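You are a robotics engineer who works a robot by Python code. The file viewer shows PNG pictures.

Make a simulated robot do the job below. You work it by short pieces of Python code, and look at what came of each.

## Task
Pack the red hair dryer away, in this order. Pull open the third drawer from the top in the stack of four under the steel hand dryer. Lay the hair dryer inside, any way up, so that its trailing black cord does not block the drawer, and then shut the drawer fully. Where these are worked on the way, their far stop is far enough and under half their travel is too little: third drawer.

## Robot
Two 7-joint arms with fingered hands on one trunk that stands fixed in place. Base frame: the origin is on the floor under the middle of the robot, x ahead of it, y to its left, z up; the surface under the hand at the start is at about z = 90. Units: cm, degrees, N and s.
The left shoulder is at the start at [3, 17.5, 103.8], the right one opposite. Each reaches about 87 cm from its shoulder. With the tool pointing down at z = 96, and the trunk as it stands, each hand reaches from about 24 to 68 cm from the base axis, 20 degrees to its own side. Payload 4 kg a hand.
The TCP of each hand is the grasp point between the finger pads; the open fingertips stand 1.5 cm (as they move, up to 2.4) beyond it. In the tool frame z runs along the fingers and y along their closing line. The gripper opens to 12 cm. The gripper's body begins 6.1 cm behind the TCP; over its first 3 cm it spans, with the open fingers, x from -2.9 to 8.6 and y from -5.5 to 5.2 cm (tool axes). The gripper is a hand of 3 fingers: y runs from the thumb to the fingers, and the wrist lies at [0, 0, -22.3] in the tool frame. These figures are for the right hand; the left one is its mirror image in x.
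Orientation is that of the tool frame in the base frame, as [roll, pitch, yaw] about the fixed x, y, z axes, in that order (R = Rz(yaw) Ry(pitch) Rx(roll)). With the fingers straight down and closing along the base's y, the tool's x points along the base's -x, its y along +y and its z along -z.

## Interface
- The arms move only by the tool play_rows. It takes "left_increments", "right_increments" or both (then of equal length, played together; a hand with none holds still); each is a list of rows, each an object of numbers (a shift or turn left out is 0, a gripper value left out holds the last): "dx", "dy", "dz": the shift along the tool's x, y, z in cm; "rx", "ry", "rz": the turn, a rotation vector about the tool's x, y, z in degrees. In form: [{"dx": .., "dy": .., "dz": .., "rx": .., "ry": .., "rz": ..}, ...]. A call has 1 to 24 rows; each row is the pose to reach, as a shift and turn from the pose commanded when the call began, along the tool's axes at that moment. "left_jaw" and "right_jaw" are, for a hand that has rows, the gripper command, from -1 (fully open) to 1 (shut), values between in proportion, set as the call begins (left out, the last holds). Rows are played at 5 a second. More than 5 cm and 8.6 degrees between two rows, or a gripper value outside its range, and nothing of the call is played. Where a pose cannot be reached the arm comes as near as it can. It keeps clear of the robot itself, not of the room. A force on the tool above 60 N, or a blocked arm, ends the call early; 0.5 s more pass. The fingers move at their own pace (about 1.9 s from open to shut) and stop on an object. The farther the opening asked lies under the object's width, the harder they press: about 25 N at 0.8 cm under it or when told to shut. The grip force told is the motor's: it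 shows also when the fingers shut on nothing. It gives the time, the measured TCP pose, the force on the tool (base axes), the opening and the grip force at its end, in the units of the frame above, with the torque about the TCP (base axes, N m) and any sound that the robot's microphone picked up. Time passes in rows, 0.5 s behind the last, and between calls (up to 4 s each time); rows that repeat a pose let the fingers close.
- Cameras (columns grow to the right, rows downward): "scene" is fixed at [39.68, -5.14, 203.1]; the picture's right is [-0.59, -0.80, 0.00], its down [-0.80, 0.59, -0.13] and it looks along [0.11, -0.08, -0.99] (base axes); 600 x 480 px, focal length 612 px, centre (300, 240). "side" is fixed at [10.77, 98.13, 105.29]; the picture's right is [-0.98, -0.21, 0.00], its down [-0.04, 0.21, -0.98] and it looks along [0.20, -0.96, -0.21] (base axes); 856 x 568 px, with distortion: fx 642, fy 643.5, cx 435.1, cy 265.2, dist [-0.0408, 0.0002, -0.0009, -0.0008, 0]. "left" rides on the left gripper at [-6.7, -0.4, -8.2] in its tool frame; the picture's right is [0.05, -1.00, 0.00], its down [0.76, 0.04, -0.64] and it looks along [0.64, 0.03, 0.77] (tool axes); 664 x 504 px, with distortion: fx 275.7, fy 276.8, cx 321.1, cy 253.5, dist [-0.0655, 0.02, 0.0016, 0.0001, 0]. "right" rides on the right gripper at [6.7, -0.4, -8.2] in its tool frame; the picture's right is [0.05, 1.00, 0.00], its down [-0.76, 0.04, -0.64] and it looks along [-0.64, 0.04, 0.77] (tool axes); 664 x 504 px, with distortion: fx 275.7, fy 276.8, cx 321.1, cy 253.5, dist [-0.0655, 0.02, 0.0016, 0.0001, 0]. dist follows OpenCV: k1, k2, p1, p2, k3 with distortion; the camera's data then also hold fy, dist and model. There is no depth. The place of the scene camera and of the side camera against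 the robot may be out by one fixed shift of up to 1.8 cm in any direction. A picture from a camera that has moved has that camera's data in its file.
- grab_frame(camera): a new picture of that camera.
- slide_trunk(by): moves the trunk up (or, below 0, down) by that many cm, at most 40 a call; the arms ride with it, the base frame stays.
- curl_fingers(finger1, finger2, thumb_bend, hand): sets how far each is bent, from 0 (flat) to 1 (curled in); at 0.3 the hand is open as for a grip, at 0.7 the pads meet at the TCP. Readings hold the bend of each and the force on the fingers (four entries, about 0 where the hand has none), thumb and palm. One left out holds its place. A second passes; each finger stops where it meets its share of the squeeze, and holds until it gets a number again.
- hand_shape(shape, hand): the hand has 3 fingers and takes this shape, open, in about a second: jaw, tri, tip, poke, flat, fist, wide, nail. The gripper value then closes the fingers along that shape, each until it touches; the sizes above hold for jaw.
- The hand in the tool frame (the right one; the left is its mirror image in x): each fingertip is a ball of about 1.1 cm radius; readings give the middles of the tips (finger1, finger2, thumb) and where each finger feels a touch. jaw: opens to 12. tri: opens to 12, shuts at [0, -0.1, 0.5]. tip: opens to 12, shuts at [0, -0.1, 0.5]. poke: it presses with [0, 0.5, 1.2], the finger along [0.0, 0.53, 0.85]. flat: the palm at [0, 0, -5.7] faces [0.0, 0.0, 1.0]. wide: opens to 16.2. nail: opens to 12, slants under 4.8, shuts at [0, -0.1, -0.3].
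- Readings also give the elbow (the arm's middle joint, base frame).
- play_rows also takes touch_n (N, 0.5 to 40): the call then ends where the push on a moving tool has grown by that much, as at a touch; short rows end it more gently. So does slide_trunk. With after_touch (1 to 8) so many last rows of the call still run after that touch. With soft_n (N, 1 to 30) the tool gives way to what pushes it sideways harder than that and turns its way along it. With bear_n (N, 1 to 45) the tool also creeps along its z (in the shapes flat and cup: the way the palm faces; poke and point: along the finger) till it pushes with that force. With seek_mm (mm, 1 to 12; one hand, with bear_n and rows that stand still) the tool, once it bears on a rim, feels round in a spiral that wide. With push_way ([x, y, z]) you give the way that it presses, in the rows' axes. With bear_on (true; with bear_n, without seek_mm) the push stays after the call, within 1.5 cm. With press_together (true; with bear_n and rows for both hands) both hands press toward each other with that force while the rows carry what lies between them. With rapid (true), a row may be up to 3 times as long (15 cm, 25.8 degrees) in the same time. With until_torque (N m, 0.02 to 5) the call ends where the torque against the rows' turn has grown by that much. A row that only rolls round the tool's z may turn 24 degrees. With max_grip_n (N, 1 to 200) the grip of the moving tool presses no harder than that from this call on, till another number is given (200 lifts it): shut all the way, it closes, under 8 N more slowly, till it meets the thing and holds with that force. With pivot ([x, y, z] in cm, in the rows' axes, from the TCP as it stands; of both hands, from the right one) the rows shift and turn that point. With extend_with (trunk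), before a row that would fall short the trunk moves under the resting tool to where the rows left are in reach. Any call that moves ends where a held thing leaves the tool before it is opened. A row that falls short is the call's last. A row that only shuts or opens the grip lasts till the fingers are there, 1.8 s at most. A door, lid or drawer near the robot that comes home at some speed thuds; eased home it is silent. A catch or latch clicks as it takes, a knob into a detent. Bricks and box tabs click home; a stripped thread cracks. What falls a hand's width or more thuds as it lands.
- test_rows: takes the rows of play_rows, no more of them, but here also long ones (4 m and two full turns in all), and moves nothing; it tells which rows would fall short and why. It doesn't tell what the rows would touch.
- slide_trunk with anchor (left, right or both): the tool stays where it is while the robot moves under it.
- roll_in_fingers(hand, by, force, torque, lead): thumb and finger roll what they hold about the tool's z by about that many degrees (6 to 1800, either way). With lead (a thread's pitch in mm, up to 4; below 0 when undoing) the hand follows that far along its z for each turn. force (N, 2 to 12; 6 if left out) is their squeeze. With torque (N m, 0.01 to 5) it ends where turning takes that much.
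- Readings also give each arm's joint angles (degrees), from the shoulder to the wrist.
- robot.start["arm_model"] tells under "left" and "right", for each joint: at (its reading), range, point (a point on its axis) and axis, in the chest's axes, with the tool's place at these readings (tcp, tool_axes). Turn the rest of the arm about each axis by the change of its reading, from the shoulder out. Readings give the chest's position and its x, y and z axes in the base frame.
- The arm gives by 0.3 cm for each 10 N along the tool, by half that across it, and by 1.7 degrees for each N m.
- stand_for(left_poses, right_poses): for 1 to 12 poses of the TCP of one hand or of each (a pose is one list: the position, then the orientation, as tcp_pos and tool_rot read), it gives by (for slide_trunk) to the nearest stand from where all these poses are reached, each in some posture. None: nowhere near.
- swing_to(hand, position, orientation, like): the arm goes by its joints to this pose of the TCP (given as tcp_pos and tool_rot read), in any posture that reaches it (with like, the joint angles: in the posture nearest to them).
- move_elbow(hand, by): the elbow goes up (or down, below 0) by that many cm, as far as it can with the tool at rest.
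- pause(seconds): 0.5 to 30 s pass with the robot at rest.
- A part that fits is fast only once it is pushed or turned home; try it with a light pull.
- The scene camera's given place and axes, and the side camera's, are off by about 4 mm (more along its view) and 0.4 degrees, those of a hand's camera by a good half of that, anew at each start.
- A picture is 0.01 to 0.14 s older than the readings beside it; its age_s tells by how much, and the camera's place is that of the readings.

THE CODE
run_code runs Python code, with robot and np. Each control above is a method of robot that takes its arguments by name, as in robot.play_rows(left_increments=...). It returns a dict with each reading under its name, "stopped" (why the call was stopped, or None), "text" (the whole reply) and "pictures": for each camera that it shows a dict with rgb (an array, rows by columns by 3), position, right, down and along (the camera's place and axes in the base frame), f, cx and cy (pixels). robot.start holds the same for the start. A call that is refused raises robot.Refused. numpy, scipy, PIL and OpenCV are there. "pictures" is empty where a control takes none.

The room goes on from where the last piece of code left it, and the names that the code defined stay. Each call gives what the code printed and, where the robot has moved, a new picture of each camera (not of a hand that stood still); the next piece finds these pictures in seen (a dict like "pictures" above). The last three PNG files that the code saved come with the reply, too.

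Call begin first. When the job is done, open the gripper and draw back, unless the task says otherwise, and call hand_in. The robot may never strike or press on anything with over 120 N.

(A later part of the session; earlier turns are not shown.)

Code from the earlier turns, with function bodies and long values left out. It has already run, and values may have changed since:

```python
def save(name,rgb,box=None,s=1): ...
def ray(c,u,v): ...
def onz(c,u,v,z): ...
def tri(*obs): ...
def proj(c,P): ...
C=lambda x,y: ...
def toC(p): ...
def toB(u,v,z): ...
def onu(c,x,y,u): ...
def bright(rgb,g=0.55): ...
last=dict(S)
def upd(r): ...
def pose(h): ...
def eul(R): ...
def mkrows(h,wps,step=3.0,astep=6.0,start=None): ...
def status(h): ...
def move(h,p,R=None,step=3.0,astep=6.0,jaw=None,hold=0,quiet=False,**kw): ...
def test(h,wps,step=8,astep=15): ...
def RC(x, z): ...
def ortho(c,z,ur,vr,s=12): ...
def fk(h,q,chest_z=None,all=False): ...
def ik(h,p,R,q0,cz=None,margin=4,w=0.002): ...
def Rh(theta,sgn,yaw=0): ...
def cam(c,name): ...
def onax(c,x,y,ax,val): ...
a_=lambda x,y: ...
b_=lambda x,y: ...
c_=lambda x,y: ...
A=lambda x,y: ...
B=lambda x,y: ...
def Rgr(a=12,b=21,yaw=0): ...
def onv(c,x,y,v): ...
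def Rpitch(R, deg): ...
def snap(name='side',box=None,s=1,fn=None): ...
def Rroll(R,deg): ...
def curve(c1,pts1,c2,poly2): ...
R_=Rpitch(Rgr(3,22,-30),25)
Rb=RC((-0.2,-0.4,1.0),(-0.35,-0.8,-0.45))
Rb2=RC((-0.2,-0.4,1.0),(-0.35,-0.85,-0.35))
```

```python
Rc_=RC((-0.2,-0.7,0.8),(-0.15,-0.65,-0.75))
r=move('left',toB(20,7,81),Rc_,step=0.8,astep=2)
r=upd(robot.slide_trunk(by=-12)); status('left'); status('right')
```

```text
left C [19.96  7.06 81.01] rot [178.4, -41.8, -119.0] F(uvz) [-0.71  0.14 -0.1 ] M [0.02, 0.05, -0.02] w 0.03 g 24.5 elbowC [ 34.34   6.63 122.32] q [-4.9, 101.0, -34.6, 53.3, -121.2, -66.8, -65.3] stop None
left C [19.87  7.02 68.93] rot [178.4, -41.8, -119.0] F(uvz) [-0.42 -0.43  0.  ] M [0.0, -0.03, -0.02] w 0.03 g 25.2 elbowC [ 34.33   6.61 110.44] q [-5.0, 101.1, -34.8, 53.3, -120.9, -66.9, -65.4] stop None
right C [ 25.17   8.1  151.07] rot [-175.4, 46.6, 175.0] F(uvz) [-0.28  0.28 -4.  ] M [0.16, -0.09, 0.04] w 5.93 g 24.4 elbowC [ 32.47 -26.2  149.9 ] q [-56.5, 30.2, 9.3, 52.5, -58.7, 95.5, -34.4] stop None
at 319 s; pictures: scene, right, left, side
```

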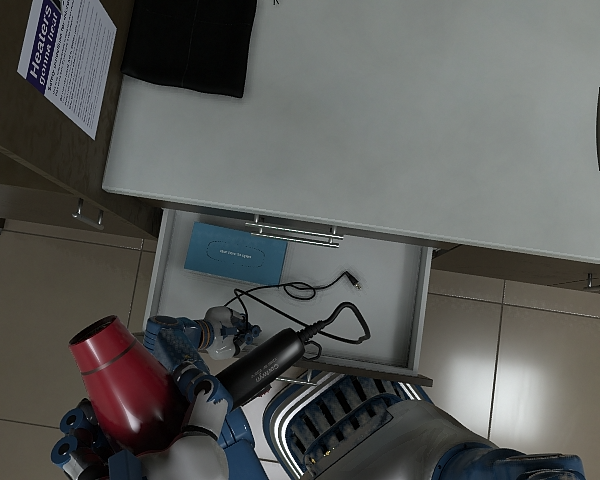

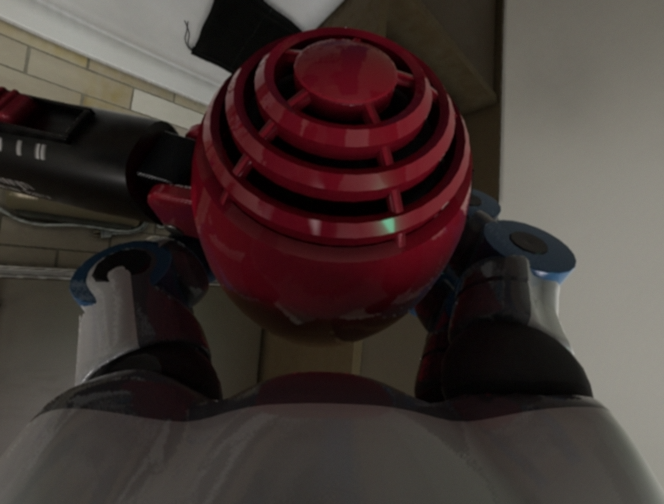

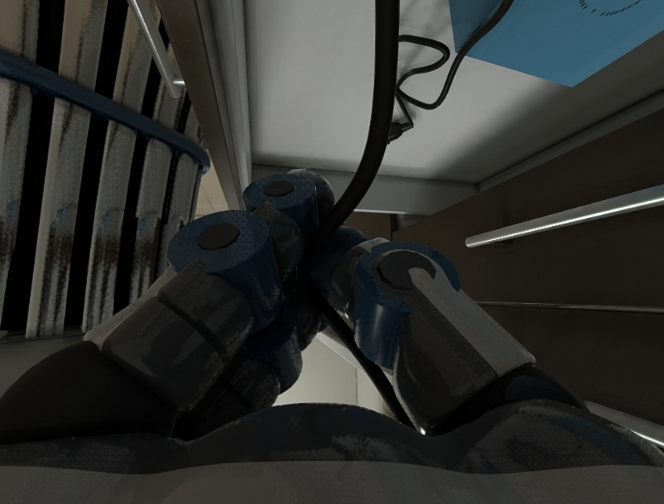

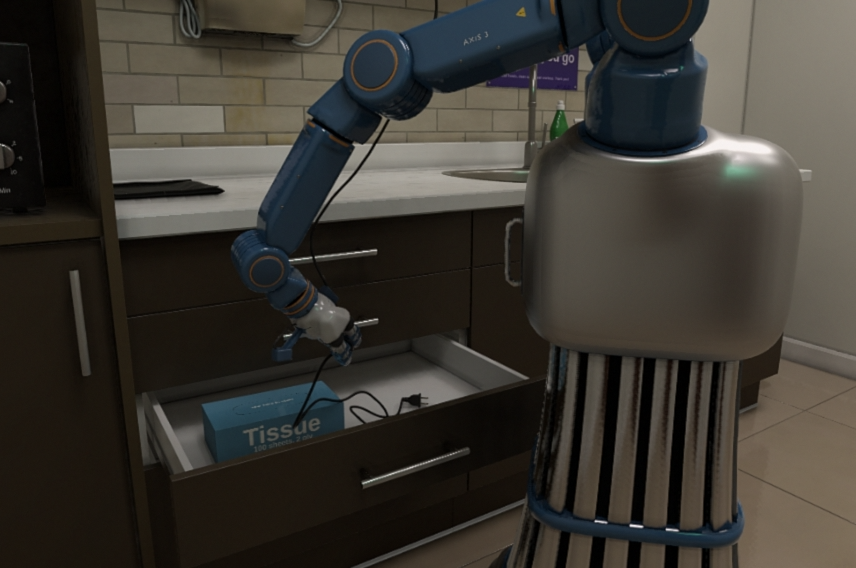

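```python
Rd_=RC((0.0,-1,0.3),(-0.05,-0.3,-0.95))
test('left',[(toB(17.5,15,68),Rd_)],step=3,astep=8)
r=move('left',toB(17.5,15,68),Rd_,step=0.7,astep=2,touch_n=6)
r=upd(robot.slide_trunk(by=-13,touch_n=6)); status('left'); status('right'); print(last['chest position'])
```

```text
4 every row is in reach
left fingertips at the last pose, as now bent (base frame): [[53.9, 9.3, 67.0], [51.8, 6.8, 68.2], [53.2, 7.9, 67.9]]
left C [17.55 14.93 68.1 ] rot [-177.1, -17.4, -135.2] F(uvz) [ 0.35  0.92 -0.2 ] M [0.02, -0.01, -0.07] w 0.03 g 24.9 elbowC [ 32.55   4.49 110.32] q [-10.7, 103.1, -44.5, 46.2, -127.1, -55.2, -67.0] stop None
left C [17.58 15.07 55.16] rot [-177.1, -17.4, -135.2] F(uvz) [ 0.78 -0.49  0.7 ] M [-0.01, 0.02, -0.03] w 0.03 g 24.3 elbowC [32.75  4.42 97.88] q [-10.3, 103.5, -44.3, 45.4, -127.5, -55.2, -66.5] stop None
right C [ 25.19   8.09 138.04] rot [-175.4, 46.6, 175.0] F(uvz) [-0.49 -0.36 -4.5 ] M [0.13, -0.09, -0.01] w 5.93 g 25.0 elbowC [ 32.26 -26.59 137.24] q [-56.3, 29.8, 9.4, 53.7, -58.6, 95.1, -33.8] stop None
[0.01, -0.06, 106.13]
at 332 s; pictures: scene, right, left, side
```

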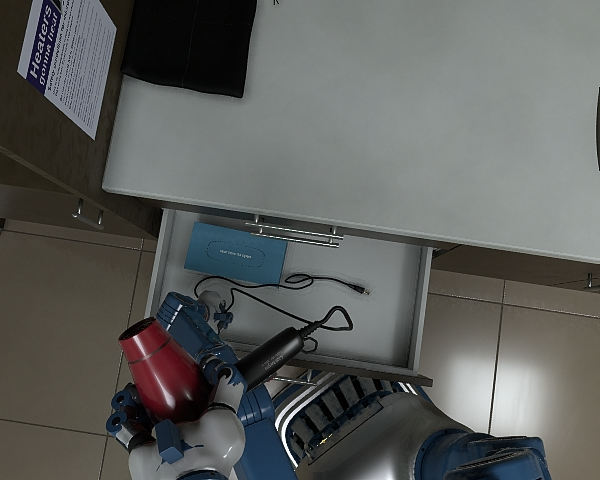

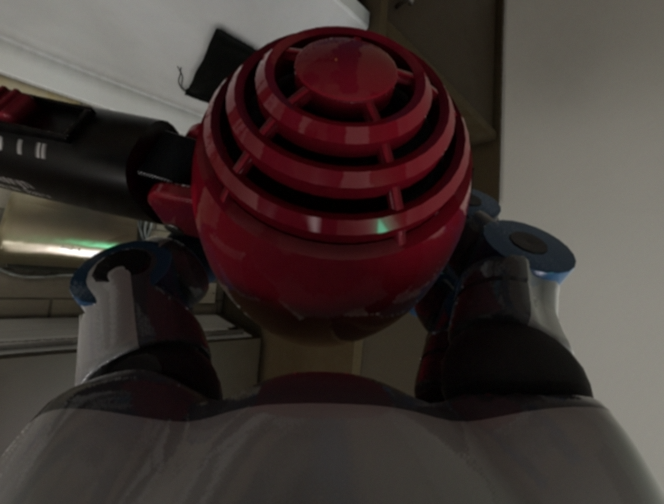

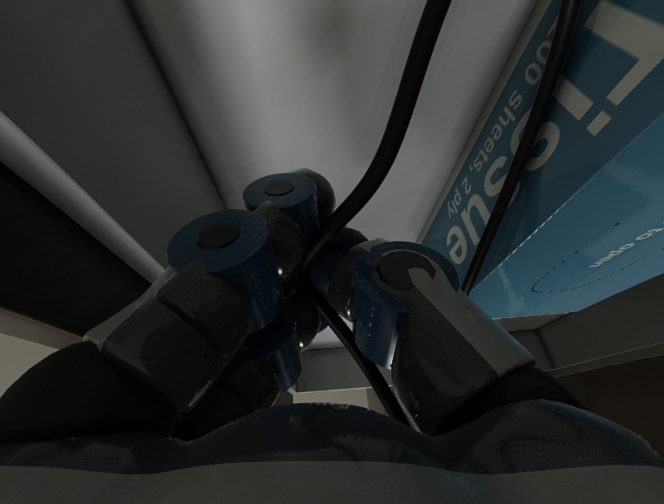

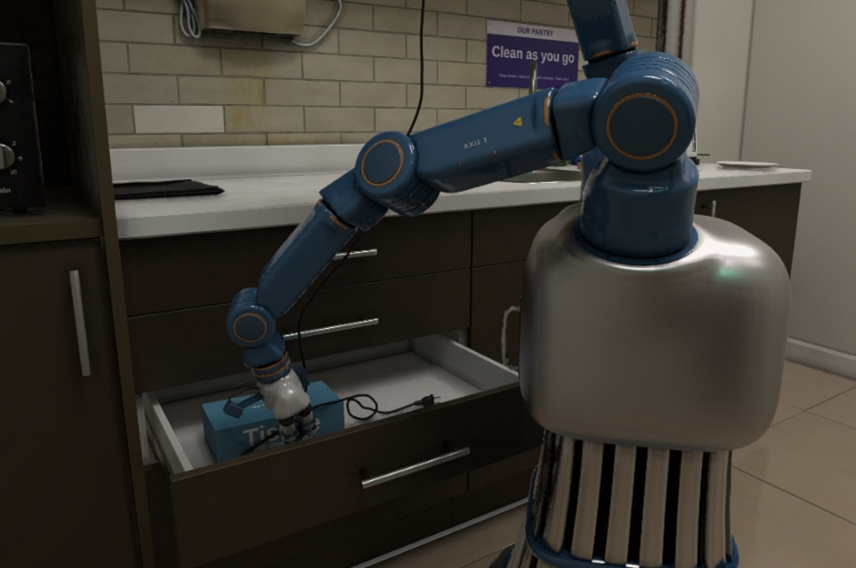

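```python
R_=Rpitch(Rgr(3,22,-35),10)
test('right',[(toB(21,2,128),R_)],step=3,astep=8)
r=move('right',toB(21,2,128),R_,step=0.8,astep=1.8)
r=move('left',toB(17,16,53.5),Rd_,step=0.4,touch_n=4)
r=upd(robot.play_rows(left_increments=[{}]*6,left_jaw=0.35)); status('left')
snap('left',None,1,'a.png')
r=move('left',toB(17.5,19,66),Rd_,step=0.8,touch_n=5)
```

```text
5 every row is in reach
right fingertips at the last pose, as now bent (base frame): [[41.5, 5.2, 126.7], [44.0, 4.6, 128.3], [40.8, -3.0, 128.0]]
right C [ 21.12   2.29 128.01] rot [-175.8, 32.0, 169.2] F(uvz) [-0.35 -0.36 -4.1 ] M [0.1, -0.1, -0.01] w 5.93 g 24.8 elbowC [ 28.2  -32.71 138.01] q [-45.9, 18.0, 8.5, 78.8, -45.0, 89.2, -26.4] stop None
left C [17.   15.91 53.37] rot [-177.2, -17.5, -134.7] F(uvz) [ 0.57 -0.7   0.6 ] M [0.0, -0.01, 0.03] w 0.03 g 24.9 elbowC [34.8   5.01 93.82] q [-5.2, 109.1, -46.9, 32.0, -129.1, -59.2, -60.7] stop None
left C [16.97 15.93 53.32] rot [-177.1, -17.5, -134.7] F(uvz) [ 0.14 -0.42 -0.7 ] M [0.0, 0.03, 0.0] w 3.93 g 0.1 elbowC [35.16  4.7  93.66] q [-5.0, 109.3, -47.0, 31.4, -129.2, -59.4, -60.5] stop None
left C [17.37 19.07 66.04] rot [-177.1, -17.4, -134.6] F(uvz) [-0.07  0.07 -0.2 ] M [-0.01, 0.01, 0.02] w 3.91 g 0.2 elbowC [ 32.01   5.04 105.91] q [-15.0, 89.7, -47.1, 55.9, -129.0, -62.1, -68.8] stop None
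at 346 s; pictures: scene, right, left, side, a.png
```

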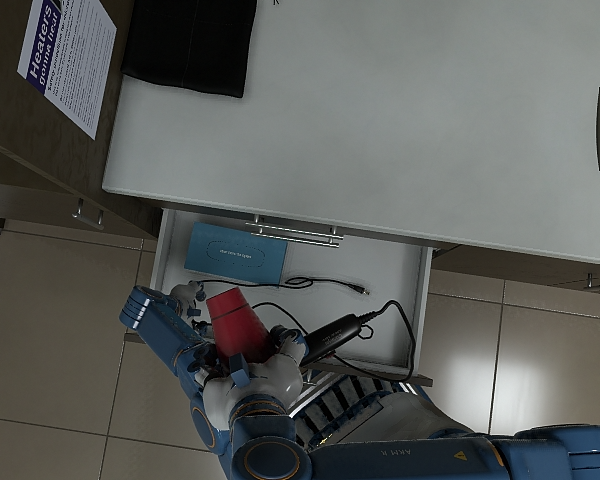

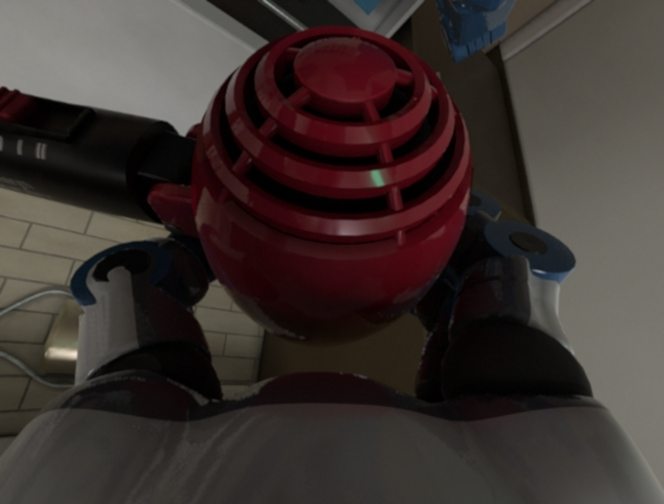

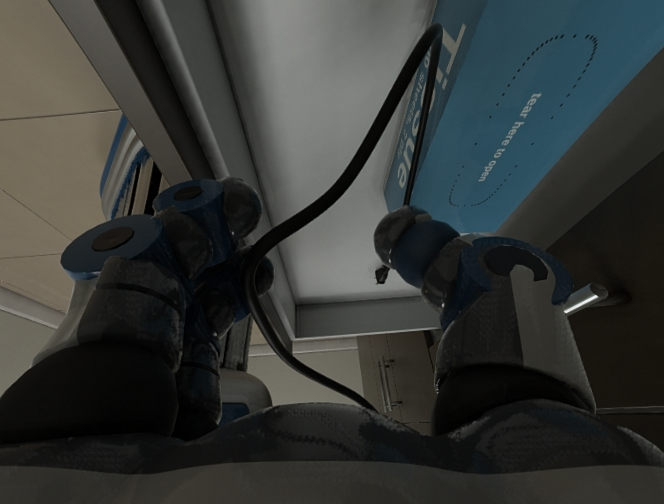

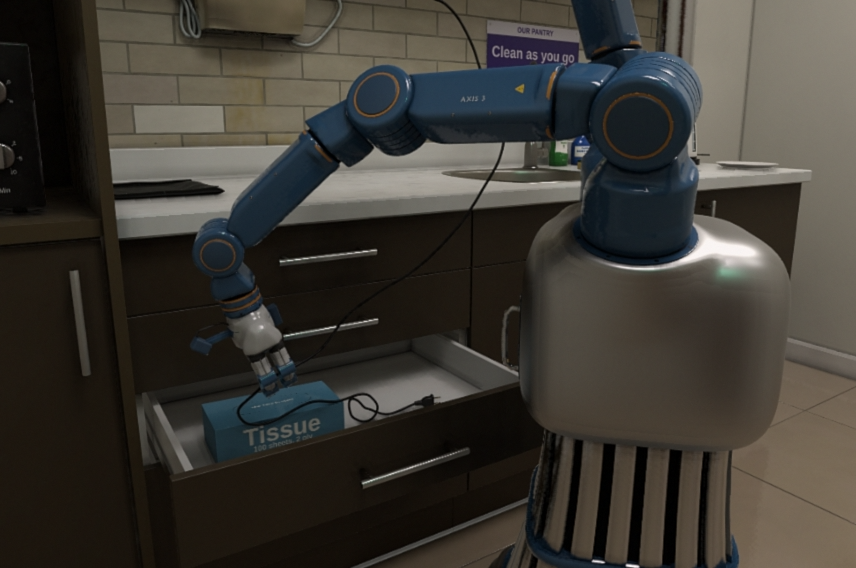

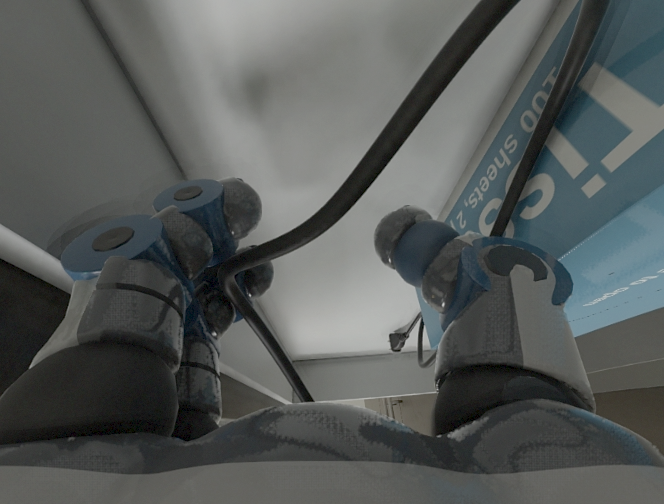

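```python
test('left',[(toB(15.5,16,51.5),Rd_)],step=3,astep=8)
r=move('left',toB(15.5,16,52),Rd_,step=0.7,touch_n=4,jaw=0.7)
R_=Rgr(3,22,-25)
test('right',[(toB(12,-3,108),R_)],step=3,astep=8)
r=move('right',toB(12,-3,108),R_,step=1.0,astep=1.8)
```

```text
5 left hand would fall short: row 5 (row 5: the arm is stretched; short by 2.0 cm and 0.0 degrees; the last pose is in reach with the trunk moved by -5.0 cm; with extend_with the robot looks for a place from which the rows are in reach)
left fingertips at the last pose, as now bent (base frame): [[53.9, 10.3, 50.4], [51.9, 8.3, 51.4], [57.4, 5.0, 51.4]]
left C [15.75 16.12 53.47] rot [-177.4, -17.6, -134.7] F(uvz) [ 0.14 -0.14 -0.5 ] M [0.01, 0.03, 0.03] w 1.68 g 0.1 elbowC [37.83  5.25 89.03] q [2.1, 115.5, -50.9, 10.8, -132.4, -67.3, -50.7] stop None
8 every row is in reach
right fingertips at the last pose, as now bent (base frame): [[43.4, -5.0, 106.9], [46.2, -5.2, 108.0], [44.3, -13.2, 108.0]]
right C [ 11.86  -3.21 108.03] rot [-176.6, 22.2, 178.2] F(uvz) [-0.07  0.35 -3.7 ] M [0.07, -0.07, -0.02] w 5.93 g 25.5 elbowC [ 24.08 -36.87 137.59] q [-26.7, 10.8, 1.1, 113.1, -40.2, 53.4, -39.8] stop None
at 357 s; pictures: scene, right, left, side
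```

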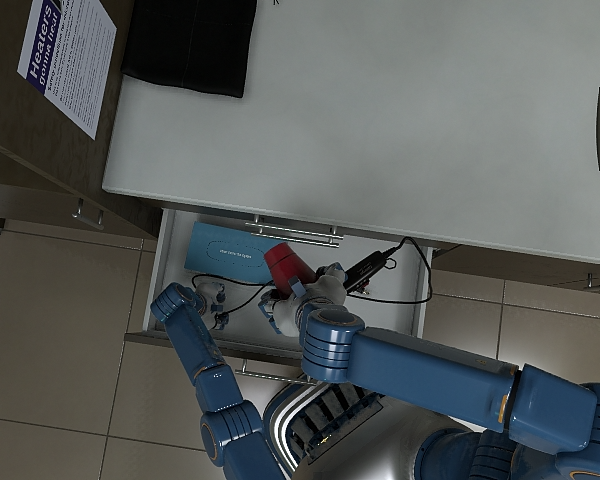

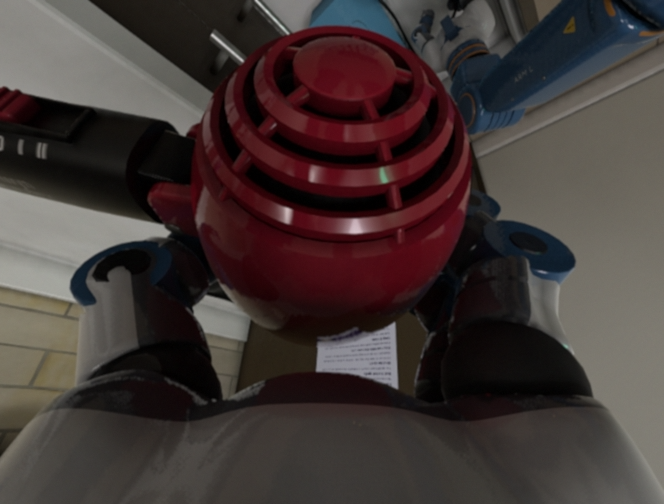

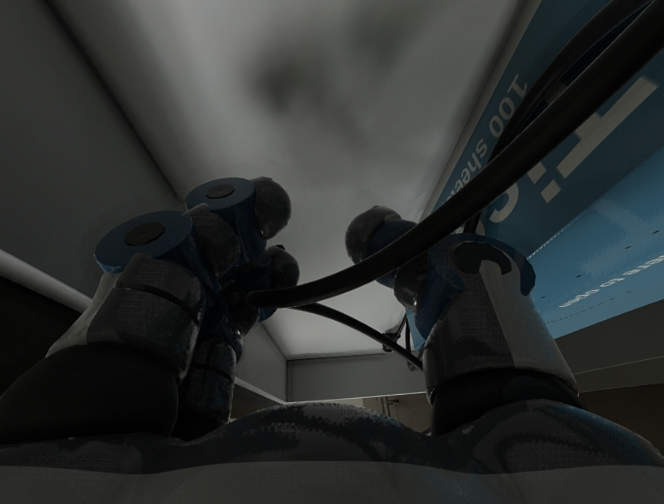

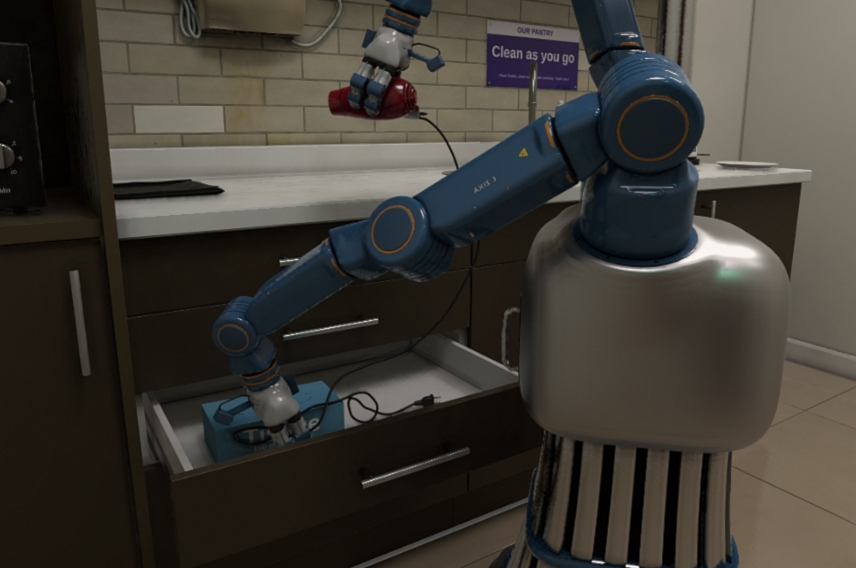

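```python
Re_=RC((0.0,-1,0.0),(-0.08,0.1,-1))
test('left',[(toB(16,18,53),Re_),(toB(16,22,50.5),Re_),(toB(16,26,50.5),Re_)],step=3,astep=8)
r=move('left',toB(16,18,53),Re_,step=0.5,astep=2,touch_n=4,jaw=0.9)
r=move('left',toB(16,22,50.5),Re_,step=0.5,astep=2,touch_n=4)
```

```text
7 left hand would fall short: row 7 (row 7: joint 2 at its end (1 is at the shoulder); short by 1.7 cm and 0.0 degrees; the last pose is in reach with the trunk moved by -5.0 cm; with extend_with the robot looks for a place from which the rows are in reach)
left fingertips at the last pose, as now bent (base frame): [[61.7, 17.2, 49.8], [59.5, 15.1, 49.5], [63.5, 13.3, 50.2]]
left C [15.94 18.08 52.69] rot [-175.3, 5.7, -134.5] F(uvz) [ 0.85  0.43 -0.2 ] M [-0.03, 0.01, 0.02] w 0.49 g 0.1 elbowC [29.71 -1.1  98.02] q [-21.1, 106.0, -48.6, 56.3, -123.2, -30.2, -64.8] stop None
left C [16.07 21.93 50.71] rot [-175.3, 5.6, -133.8] F(uvz) [ 0.78 -0.49  0.8 ] M [-0.04, 0.01, 0.02] w 0.49 g 0.0 elbowC [32.98  2.11 93.4 ] q [-11.9, 112.3, -55.7, 38.7, -126.6, -37.0, -57.3] stop None
at 362 s; pictures: scene, left, side
```

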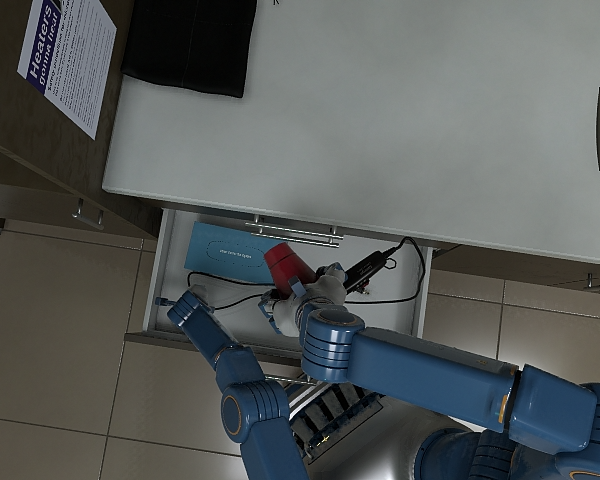

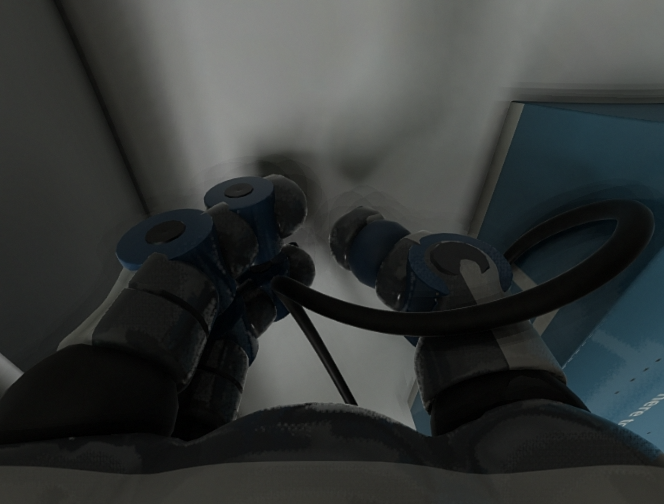

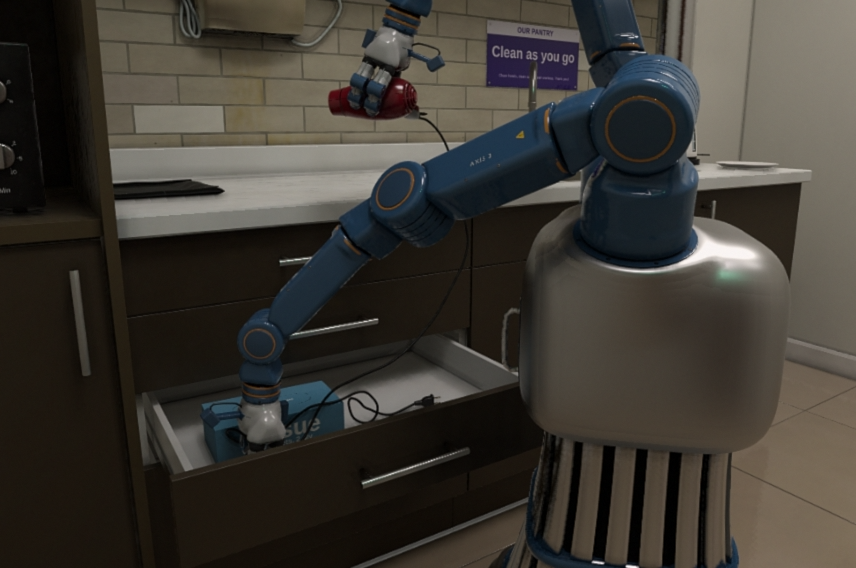

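```python
r=move('left',toB(15.3,21,50.3),Re_,step=0.4,touch_n=4)
r=upd(robot.curl_fingers(finger1=0.32,finger2=0.32,thumb_bend=0.6,hand='left')); status('left'); print(last['left_fingertips'],last['left_finger forces'])
r=upd(robot.pause(seconds=1))
```

```text
left C [15.44 21.02 50.27] rot [-175.5, 5.6, -134.6] F(uvz) [ 0.57 -0.42  0.2 ] M [-0.02, 0.0, 0.0] w 0.55 g 0.1 elbowC [32.94  1.96 92.78] q [-12.2, 113.7, -56.5, 36.6, -127.0, -37.5, -55.4] stop None
left C [15.45 21.02 50.27] rot [-175.4, 5.6, -134.5] F(uvz) [ 0.36 -0.35  0.3 ] M [0.0, 0.01, 0.01] w 6.48 g 0.0 elbowC [32.94  1.96 92.78] q [-12.1, 113.7, -56.5, 36.6, -127.0, -37.5, -55.4] stop None
[[-1.48, 5.19, 1.08], [1.49, 5.19, 0.99], [0.02, -2.69, 0.23]] [0.0, 0.0, 0.1, 0.0, 0.1, 0.1]
at 366 s; pictures: scene, left, side
```

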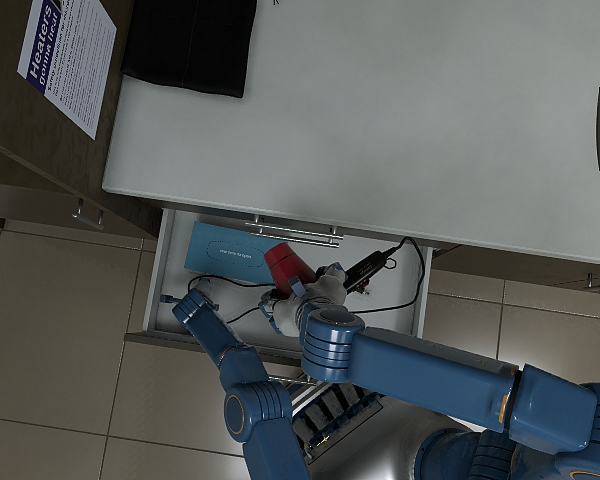

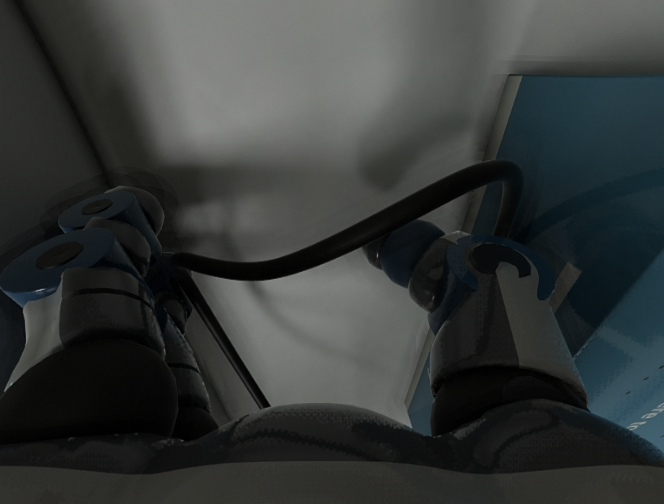

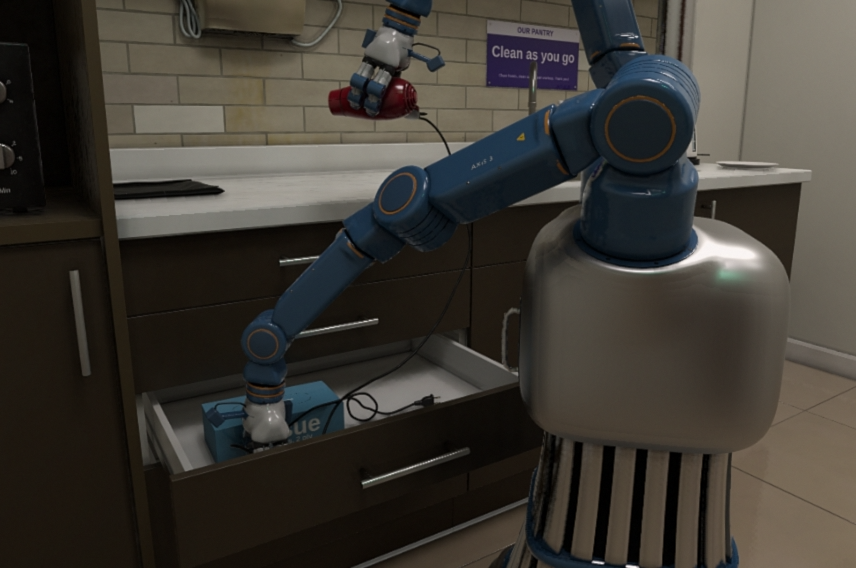

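```python
r=upd(robot.curl_fingers(thumb_bend=0.7,hand='left'))
r=move('left',toB(14.5,21,50.5),Re_,step=0.3,touch_n=3)
r=upd(robot.curl_fingers(finger1=0.17,finger2=0.17,hand='left')); status('left'); print(last['left_fingertips'],last['left_finger forces'])
snap('left',None,1,'a.png')
r=move('left',toB(14.7,21,54.5),Re_,step=0.6,touch_n=4)
```

```text
left C [14.45 20.83 50.35] rot [-175.4, 5.6, -134.5] F(uvz) [-0.07 -0.07 -0.4 ] M [-0.01, 0.01, -0.02] w 6.61 g 0.1 elbowC [33.52  1.58 91.59] q [-11.0, 115.2, -58.7, 31.7, -128.2, -39.8, -51.7] stop None
left C [14.45 20.85 50.35] rot [-175.4, 5.6, -134.5] F(uvz) [ 0.28  0.28 -0.1 ] M [-0.01, -0.04, 0.0] w 8.02 g 0.1 elbowC [33.52  1.58 91.59] q [-11.0, 115.2, -58.7, 31.7, -128.2, -39.8, -51.7] stop None
[[-1.45, 8.16, -0.23], [1.49, 8.06, -0.29], [-0.06, -1.19, 0.32]] [0.1, 0.1, 0.0, 0.0, 0.0, 0.1]
left C [14.81 21.03 54.56] rot [-175.3, 5.6, -134.0] F(uvz) [-0.07 -0.78  0.9 ] M [0.03, -0.01, -0.02] w 7.83 g 0.0 elbowC [31.02  0.42 97.15] q [-18.2, 106.5, -53.6, 48.6, -125.0, -36.8, -60.5] stop None
at 372 s; pictures: scene, left, side, a.png
```

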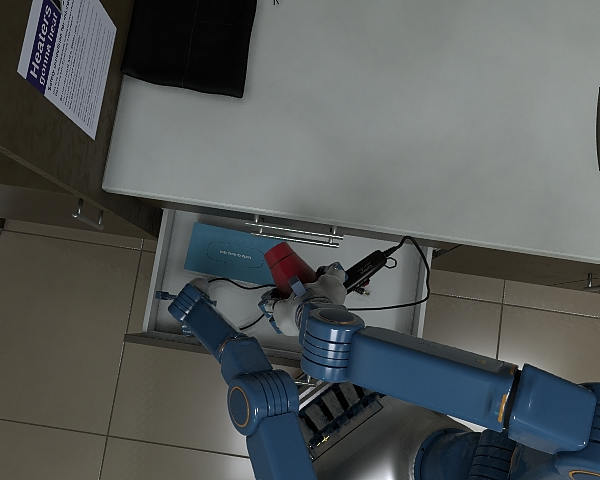

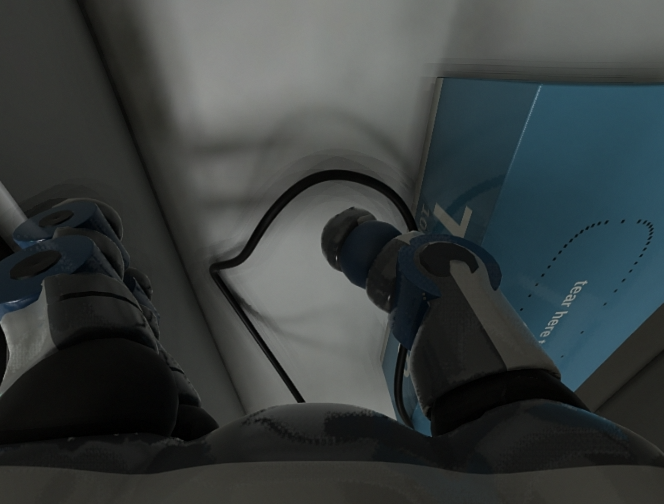

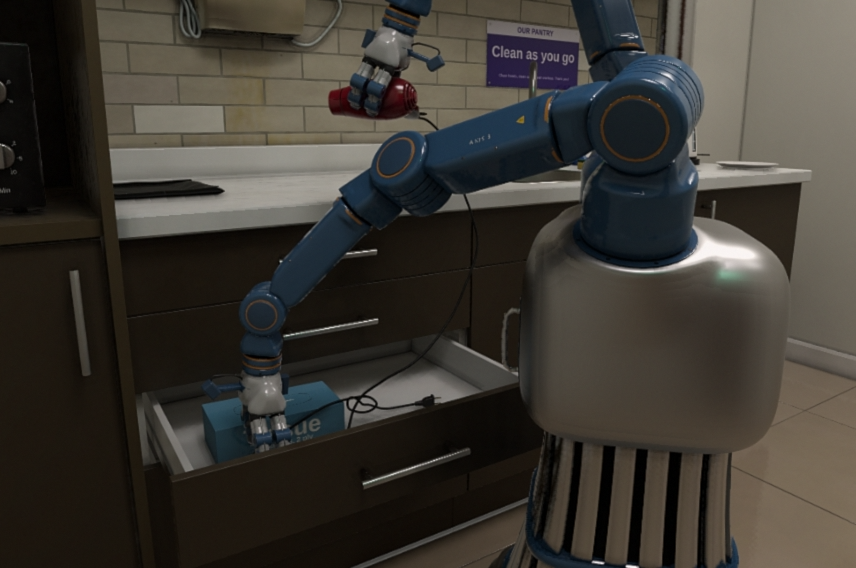

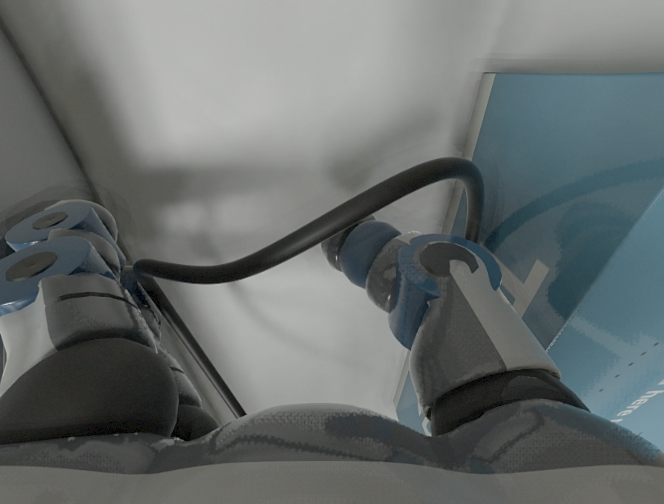

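```python
r=move('left',toB(15,22,68),Re_,step=1.2,touch_n=5)
Rl4=RC((-0.35,-0.93,0.0),(-0.1,-0.2,-0.97))
test('left',[(toB(30,38,78),Rl4)],step=4,astep=10)
r=move('left',toB(30,38,78),Rl4,step=2,astep=4,jaw=-1)
```

```text
left C [14.67 21.97 67.91] rot [-175.4, 5.7, -134.0] F(uvz) [0.14 0.14 0.2 ] M [-0.01, 0.01, 0.03] w 8.06 g 0.2 elbowC [ 28.88  -1.03 109.26] q [-28.2, 87.5, -52.4, 69.2, -127.8, -39.8, -66.7] stop None
7 every row is in reach
left fingertips at the last pose, as now bent (base frame): [[53.7, 38.0, 78.0], [52.5, 35.3, 78.7], [61.6, 32.7, 78.0]]
left C [30.13 38.09 78.39] rot [-179.2, -12.5, -114.8] F(uvz) [ 0.84  0.71 -1.  ] M [-0.01, 0.01, -0.02] w 11.97 g 0.1 elbowC [ 41.36  14.24 108.58] q [3.7, 78.1, -57.8, 39.1, -132.2, -79.0, -58.7] stop None
at 381 s; pictures: scene, left, side
```

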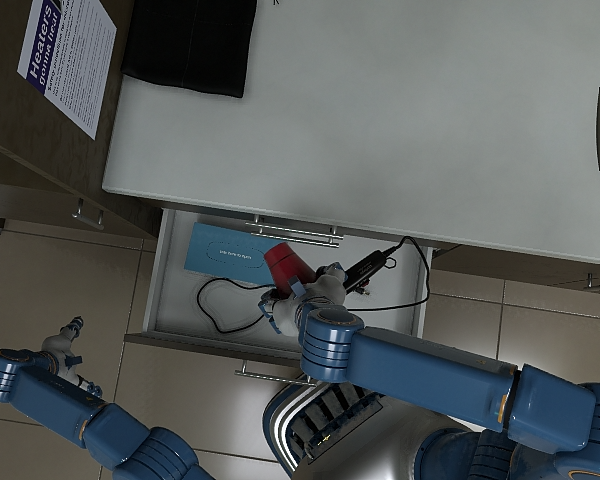

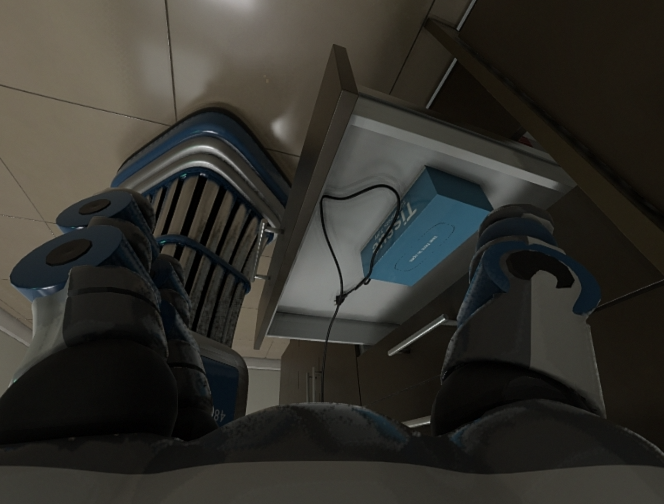

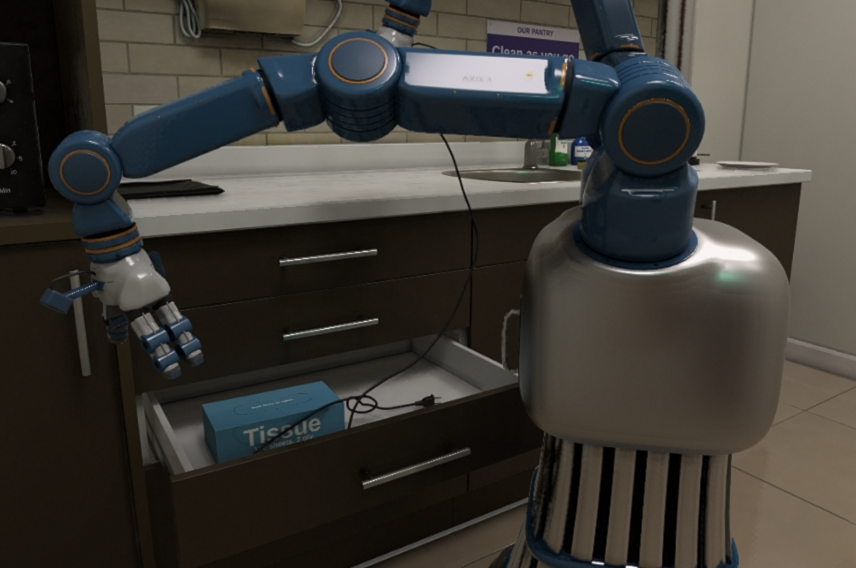

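```python
Rl5=RC((-0.6,-0.8,0.0),(-0.25,-0.25,-0.93))
test('left',[(toB(44,36,92),Rl5)],step=4,astep=10)
r=move('left',toB(44,36,92),Rl5,step=2,astep=4)
R_=Rgr(3,22,-25)
test('right',[(toB(20,6,98),R_),(toB(21,7,64),R_)],step=4,astep=8)
r=move('right',toB(20,6,100),R_,step=1.0,astep=1.8)
r=move('right',toB(21,7,84),R_,step=1.0,astep=1.8)
```

```text
5 every row is in reach
left fingertips at the last pose, as now bent (base frame): [[42.4, 43.6, 90.3], [41.8, 40.9, 91.4], [56.2, 40.5, 91.9]]
left C [44.29 35.98 91.74] rot [-176.3, -20.9, -99.2] F(uvz) [ 0.57 -0.14 -0.5 ] M [-0.01, 0.0, 0.02] w 11.96 g 0.0 elbowC [ 47.07  12.5  122.72] q [-0.4, 52.1, -63.4, 70.9, -133.6, -83.1, -66.8] stop None
13 every row is in reach
right fingertips at the last pose, as now bent (base frame): [[44.0, 8.8, 62.9], [46.9, 8.6, 64.1], [44.9, 0.5, 64.0]]
right C [ 20.19   5.91 100.23] rot [-176.5, 22.0, 178.1] F(uvz) [-0.35 -0.64 -4.2 ] M [0.1, -0.06, 0.0] w 5.91 g 25.3 elbowC [ 25.14 -26.08 135.22] q [-36.3, 29.5, 2.4, 108.9, -47.0, 48.9, -18.9] stop None
right C [20.89  7.07 83.88] rot [-176.5, 21.9, 178.0] F(uvz) [-0.99 -0.15 -2.4 ] M [0.09, -0.05, 0.0] w 5.93 g 25.0 elbowC [ 27.02 -15.98 129.39] q [-41.3, 50.2, -10.3, 113.1, -65.4, 26.6, 5.5] stop None
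at 390 s; pictures: scene, right, left, side
```

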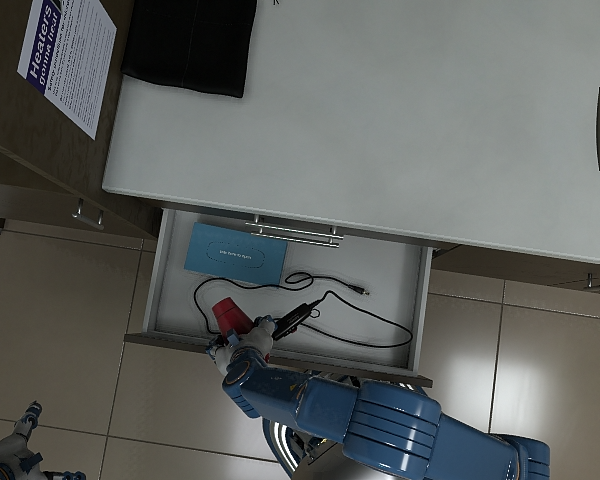

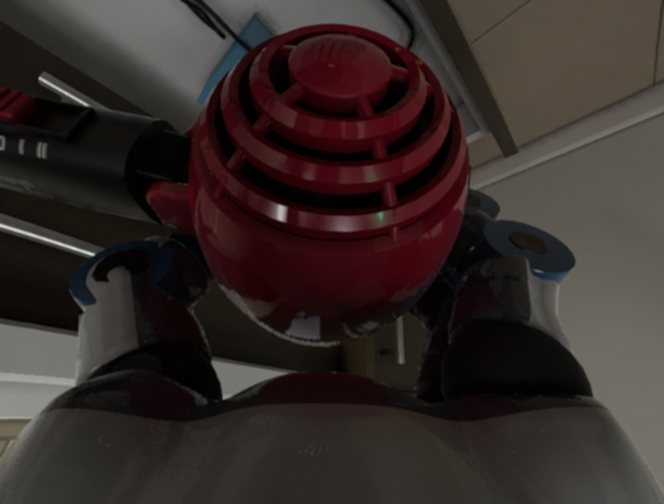

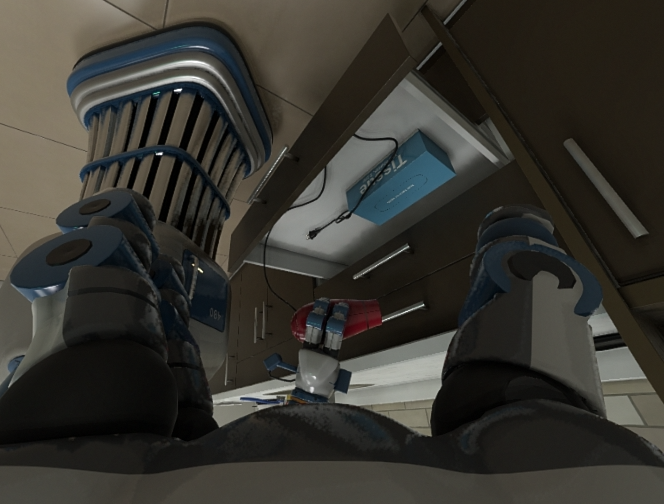

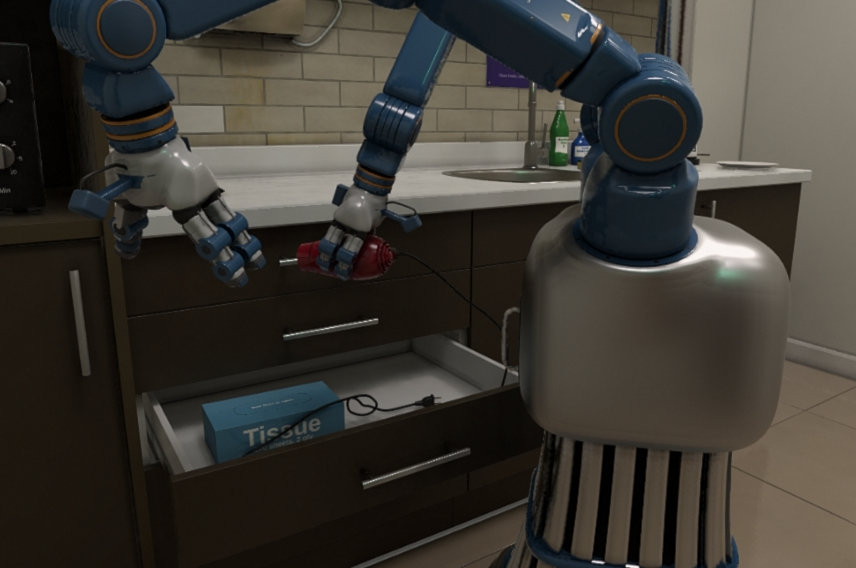

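```python
R_=Rgr(3,22,-10)
test('right',[(toB(19,14,76),R_),(toB(19,14,63),R_)],step=4,astep=8)
r=move('right',toB(19,14,76),R_,step=0.7,astep=1.5,touch_n=6)
snap('scene',(130,190,450,400),3.5,'a.png')
r=move('right',toB(19,14,65),R_,step=0.6,astep=1.5,touch_n=6)
```

```text
7 every row is in reach
right fingertips at the last pose, as now bent (base frame): [[49.5, 11.9, 61.8], [52.2, 12.4, 62.9], [52.4, 4.2, 62.9]]
right C [19.04 13.94 75.87] rot [-176.8, 22.3, -167.0] F(uvz) [-0.36  0.35 -3.8 ] M [0.12, -0.03, -0.04] w 5.91 g 24.8 elbowC [ 24.83 -10.62 121.61] q [-33.6, 65.6, -8.2, 96.6, -70.8, 20.1, -7.5] stop None
right C [18.82 13.98 65.02] rot [-176.5, 21.8, -167.0] F(uvz) [ 0.21 -0.21 -3.9 ] M [0.12, 0.0, 0.03] w 5.87 g 25.2 elbowC [ 28.51  -6.12 113.13] q [-37.2, 83.3, -18.7, 87.0, -77.6, 9.1, 6.8] stop None
at 400 s; pictures: scene, right, side, a.png
```

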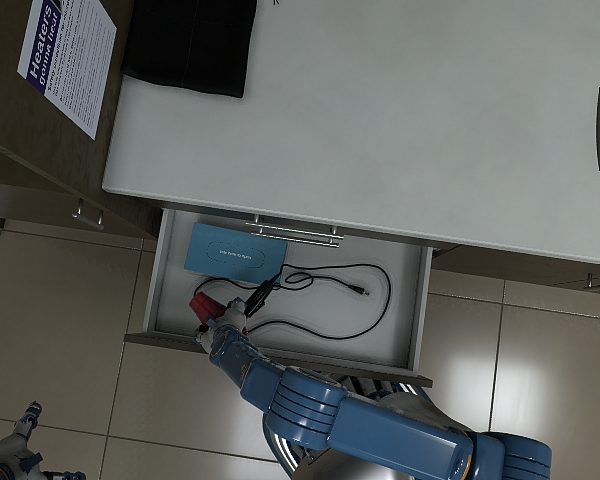

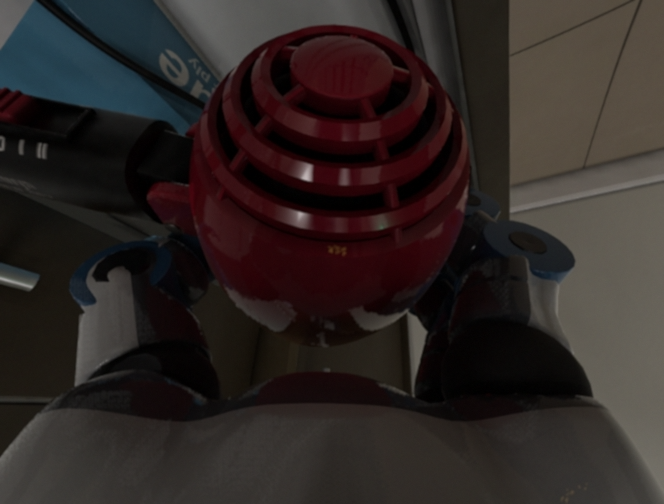

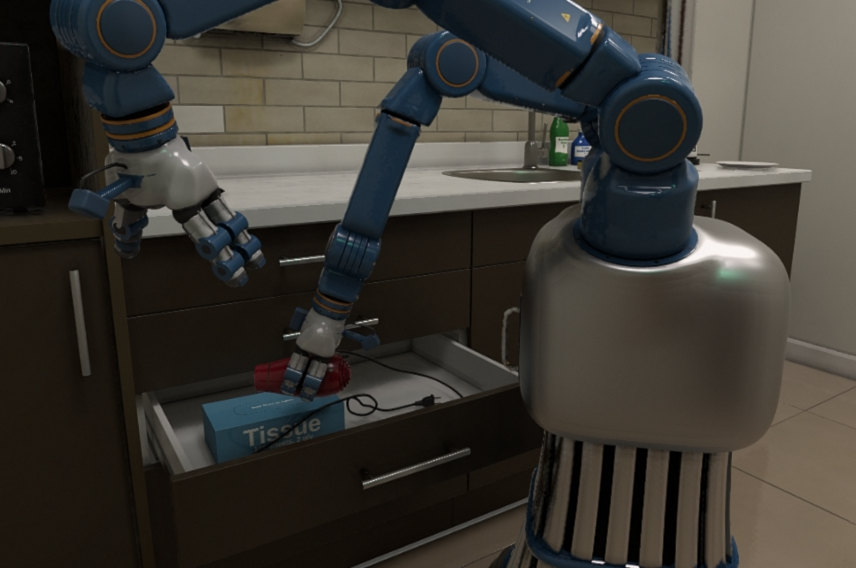

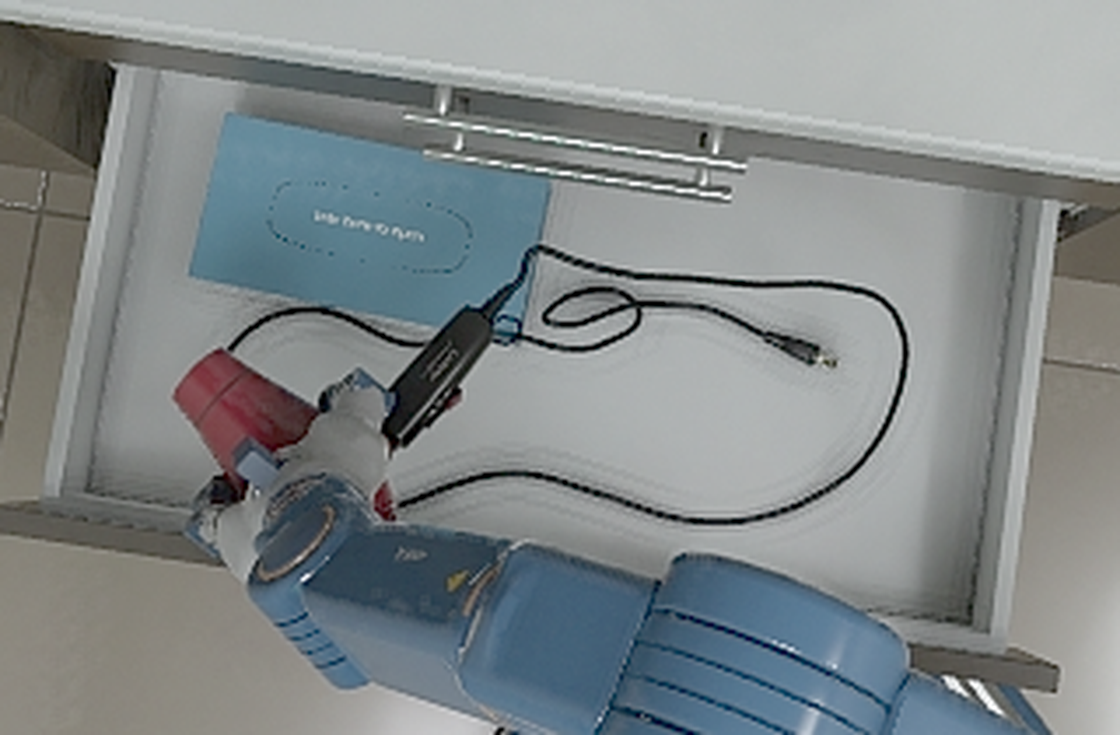

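```python
wps=[(toB(17,5,61),Rgr(3,22,-4)),(toB(16,-3,57),Rgr(3,22,4)),(toB(15.5,-4,51),Rgr(3,22,8))]
test('right',wps,step=2,astep=8)
r=move('right',*wps[0],step=0.6,astep=1.5,touch_n=5)
if not r['stopped']:
    r=move('right',*wps[1],step=0.6,astep=1.5,touch_n=5)
```

```text
15 every row is in reach
right fingertips at the last pose, as now bent (base frame): [[38.1, -4.1, 49.9], [40.6, -2.7, 51.0], [43.3, -10.5, 51.1]]
right C [17.21  5.11 60.97] rot [-176.5, 21.8, -161.2] F(uvz) [ 0.14 -0.28 -3.3 ] M [0.11, 0.0, 0.04] w 5.87 g 25.5 elbowC [ 41.47  -5.17 105.77] q [-59.0, 103.0, -49.8, 102.4, -45.9, -31.5, -2.1] stop None
right C [15.74 -3.11 57.16] rot [-176.4, 22.1, -153.1] F(uvz) [-0.22  1.06 -4.2 ] M [0.05, 0.0, 0.1] w 5.87 g 25.8 elbowC [ 36.9   -5.11 102.99] q [-49.6, 106.2, -45.8, 110.0, -27.7, -43.6, -34.8] stop None
at 409 s; pictures: scene, right, side
```

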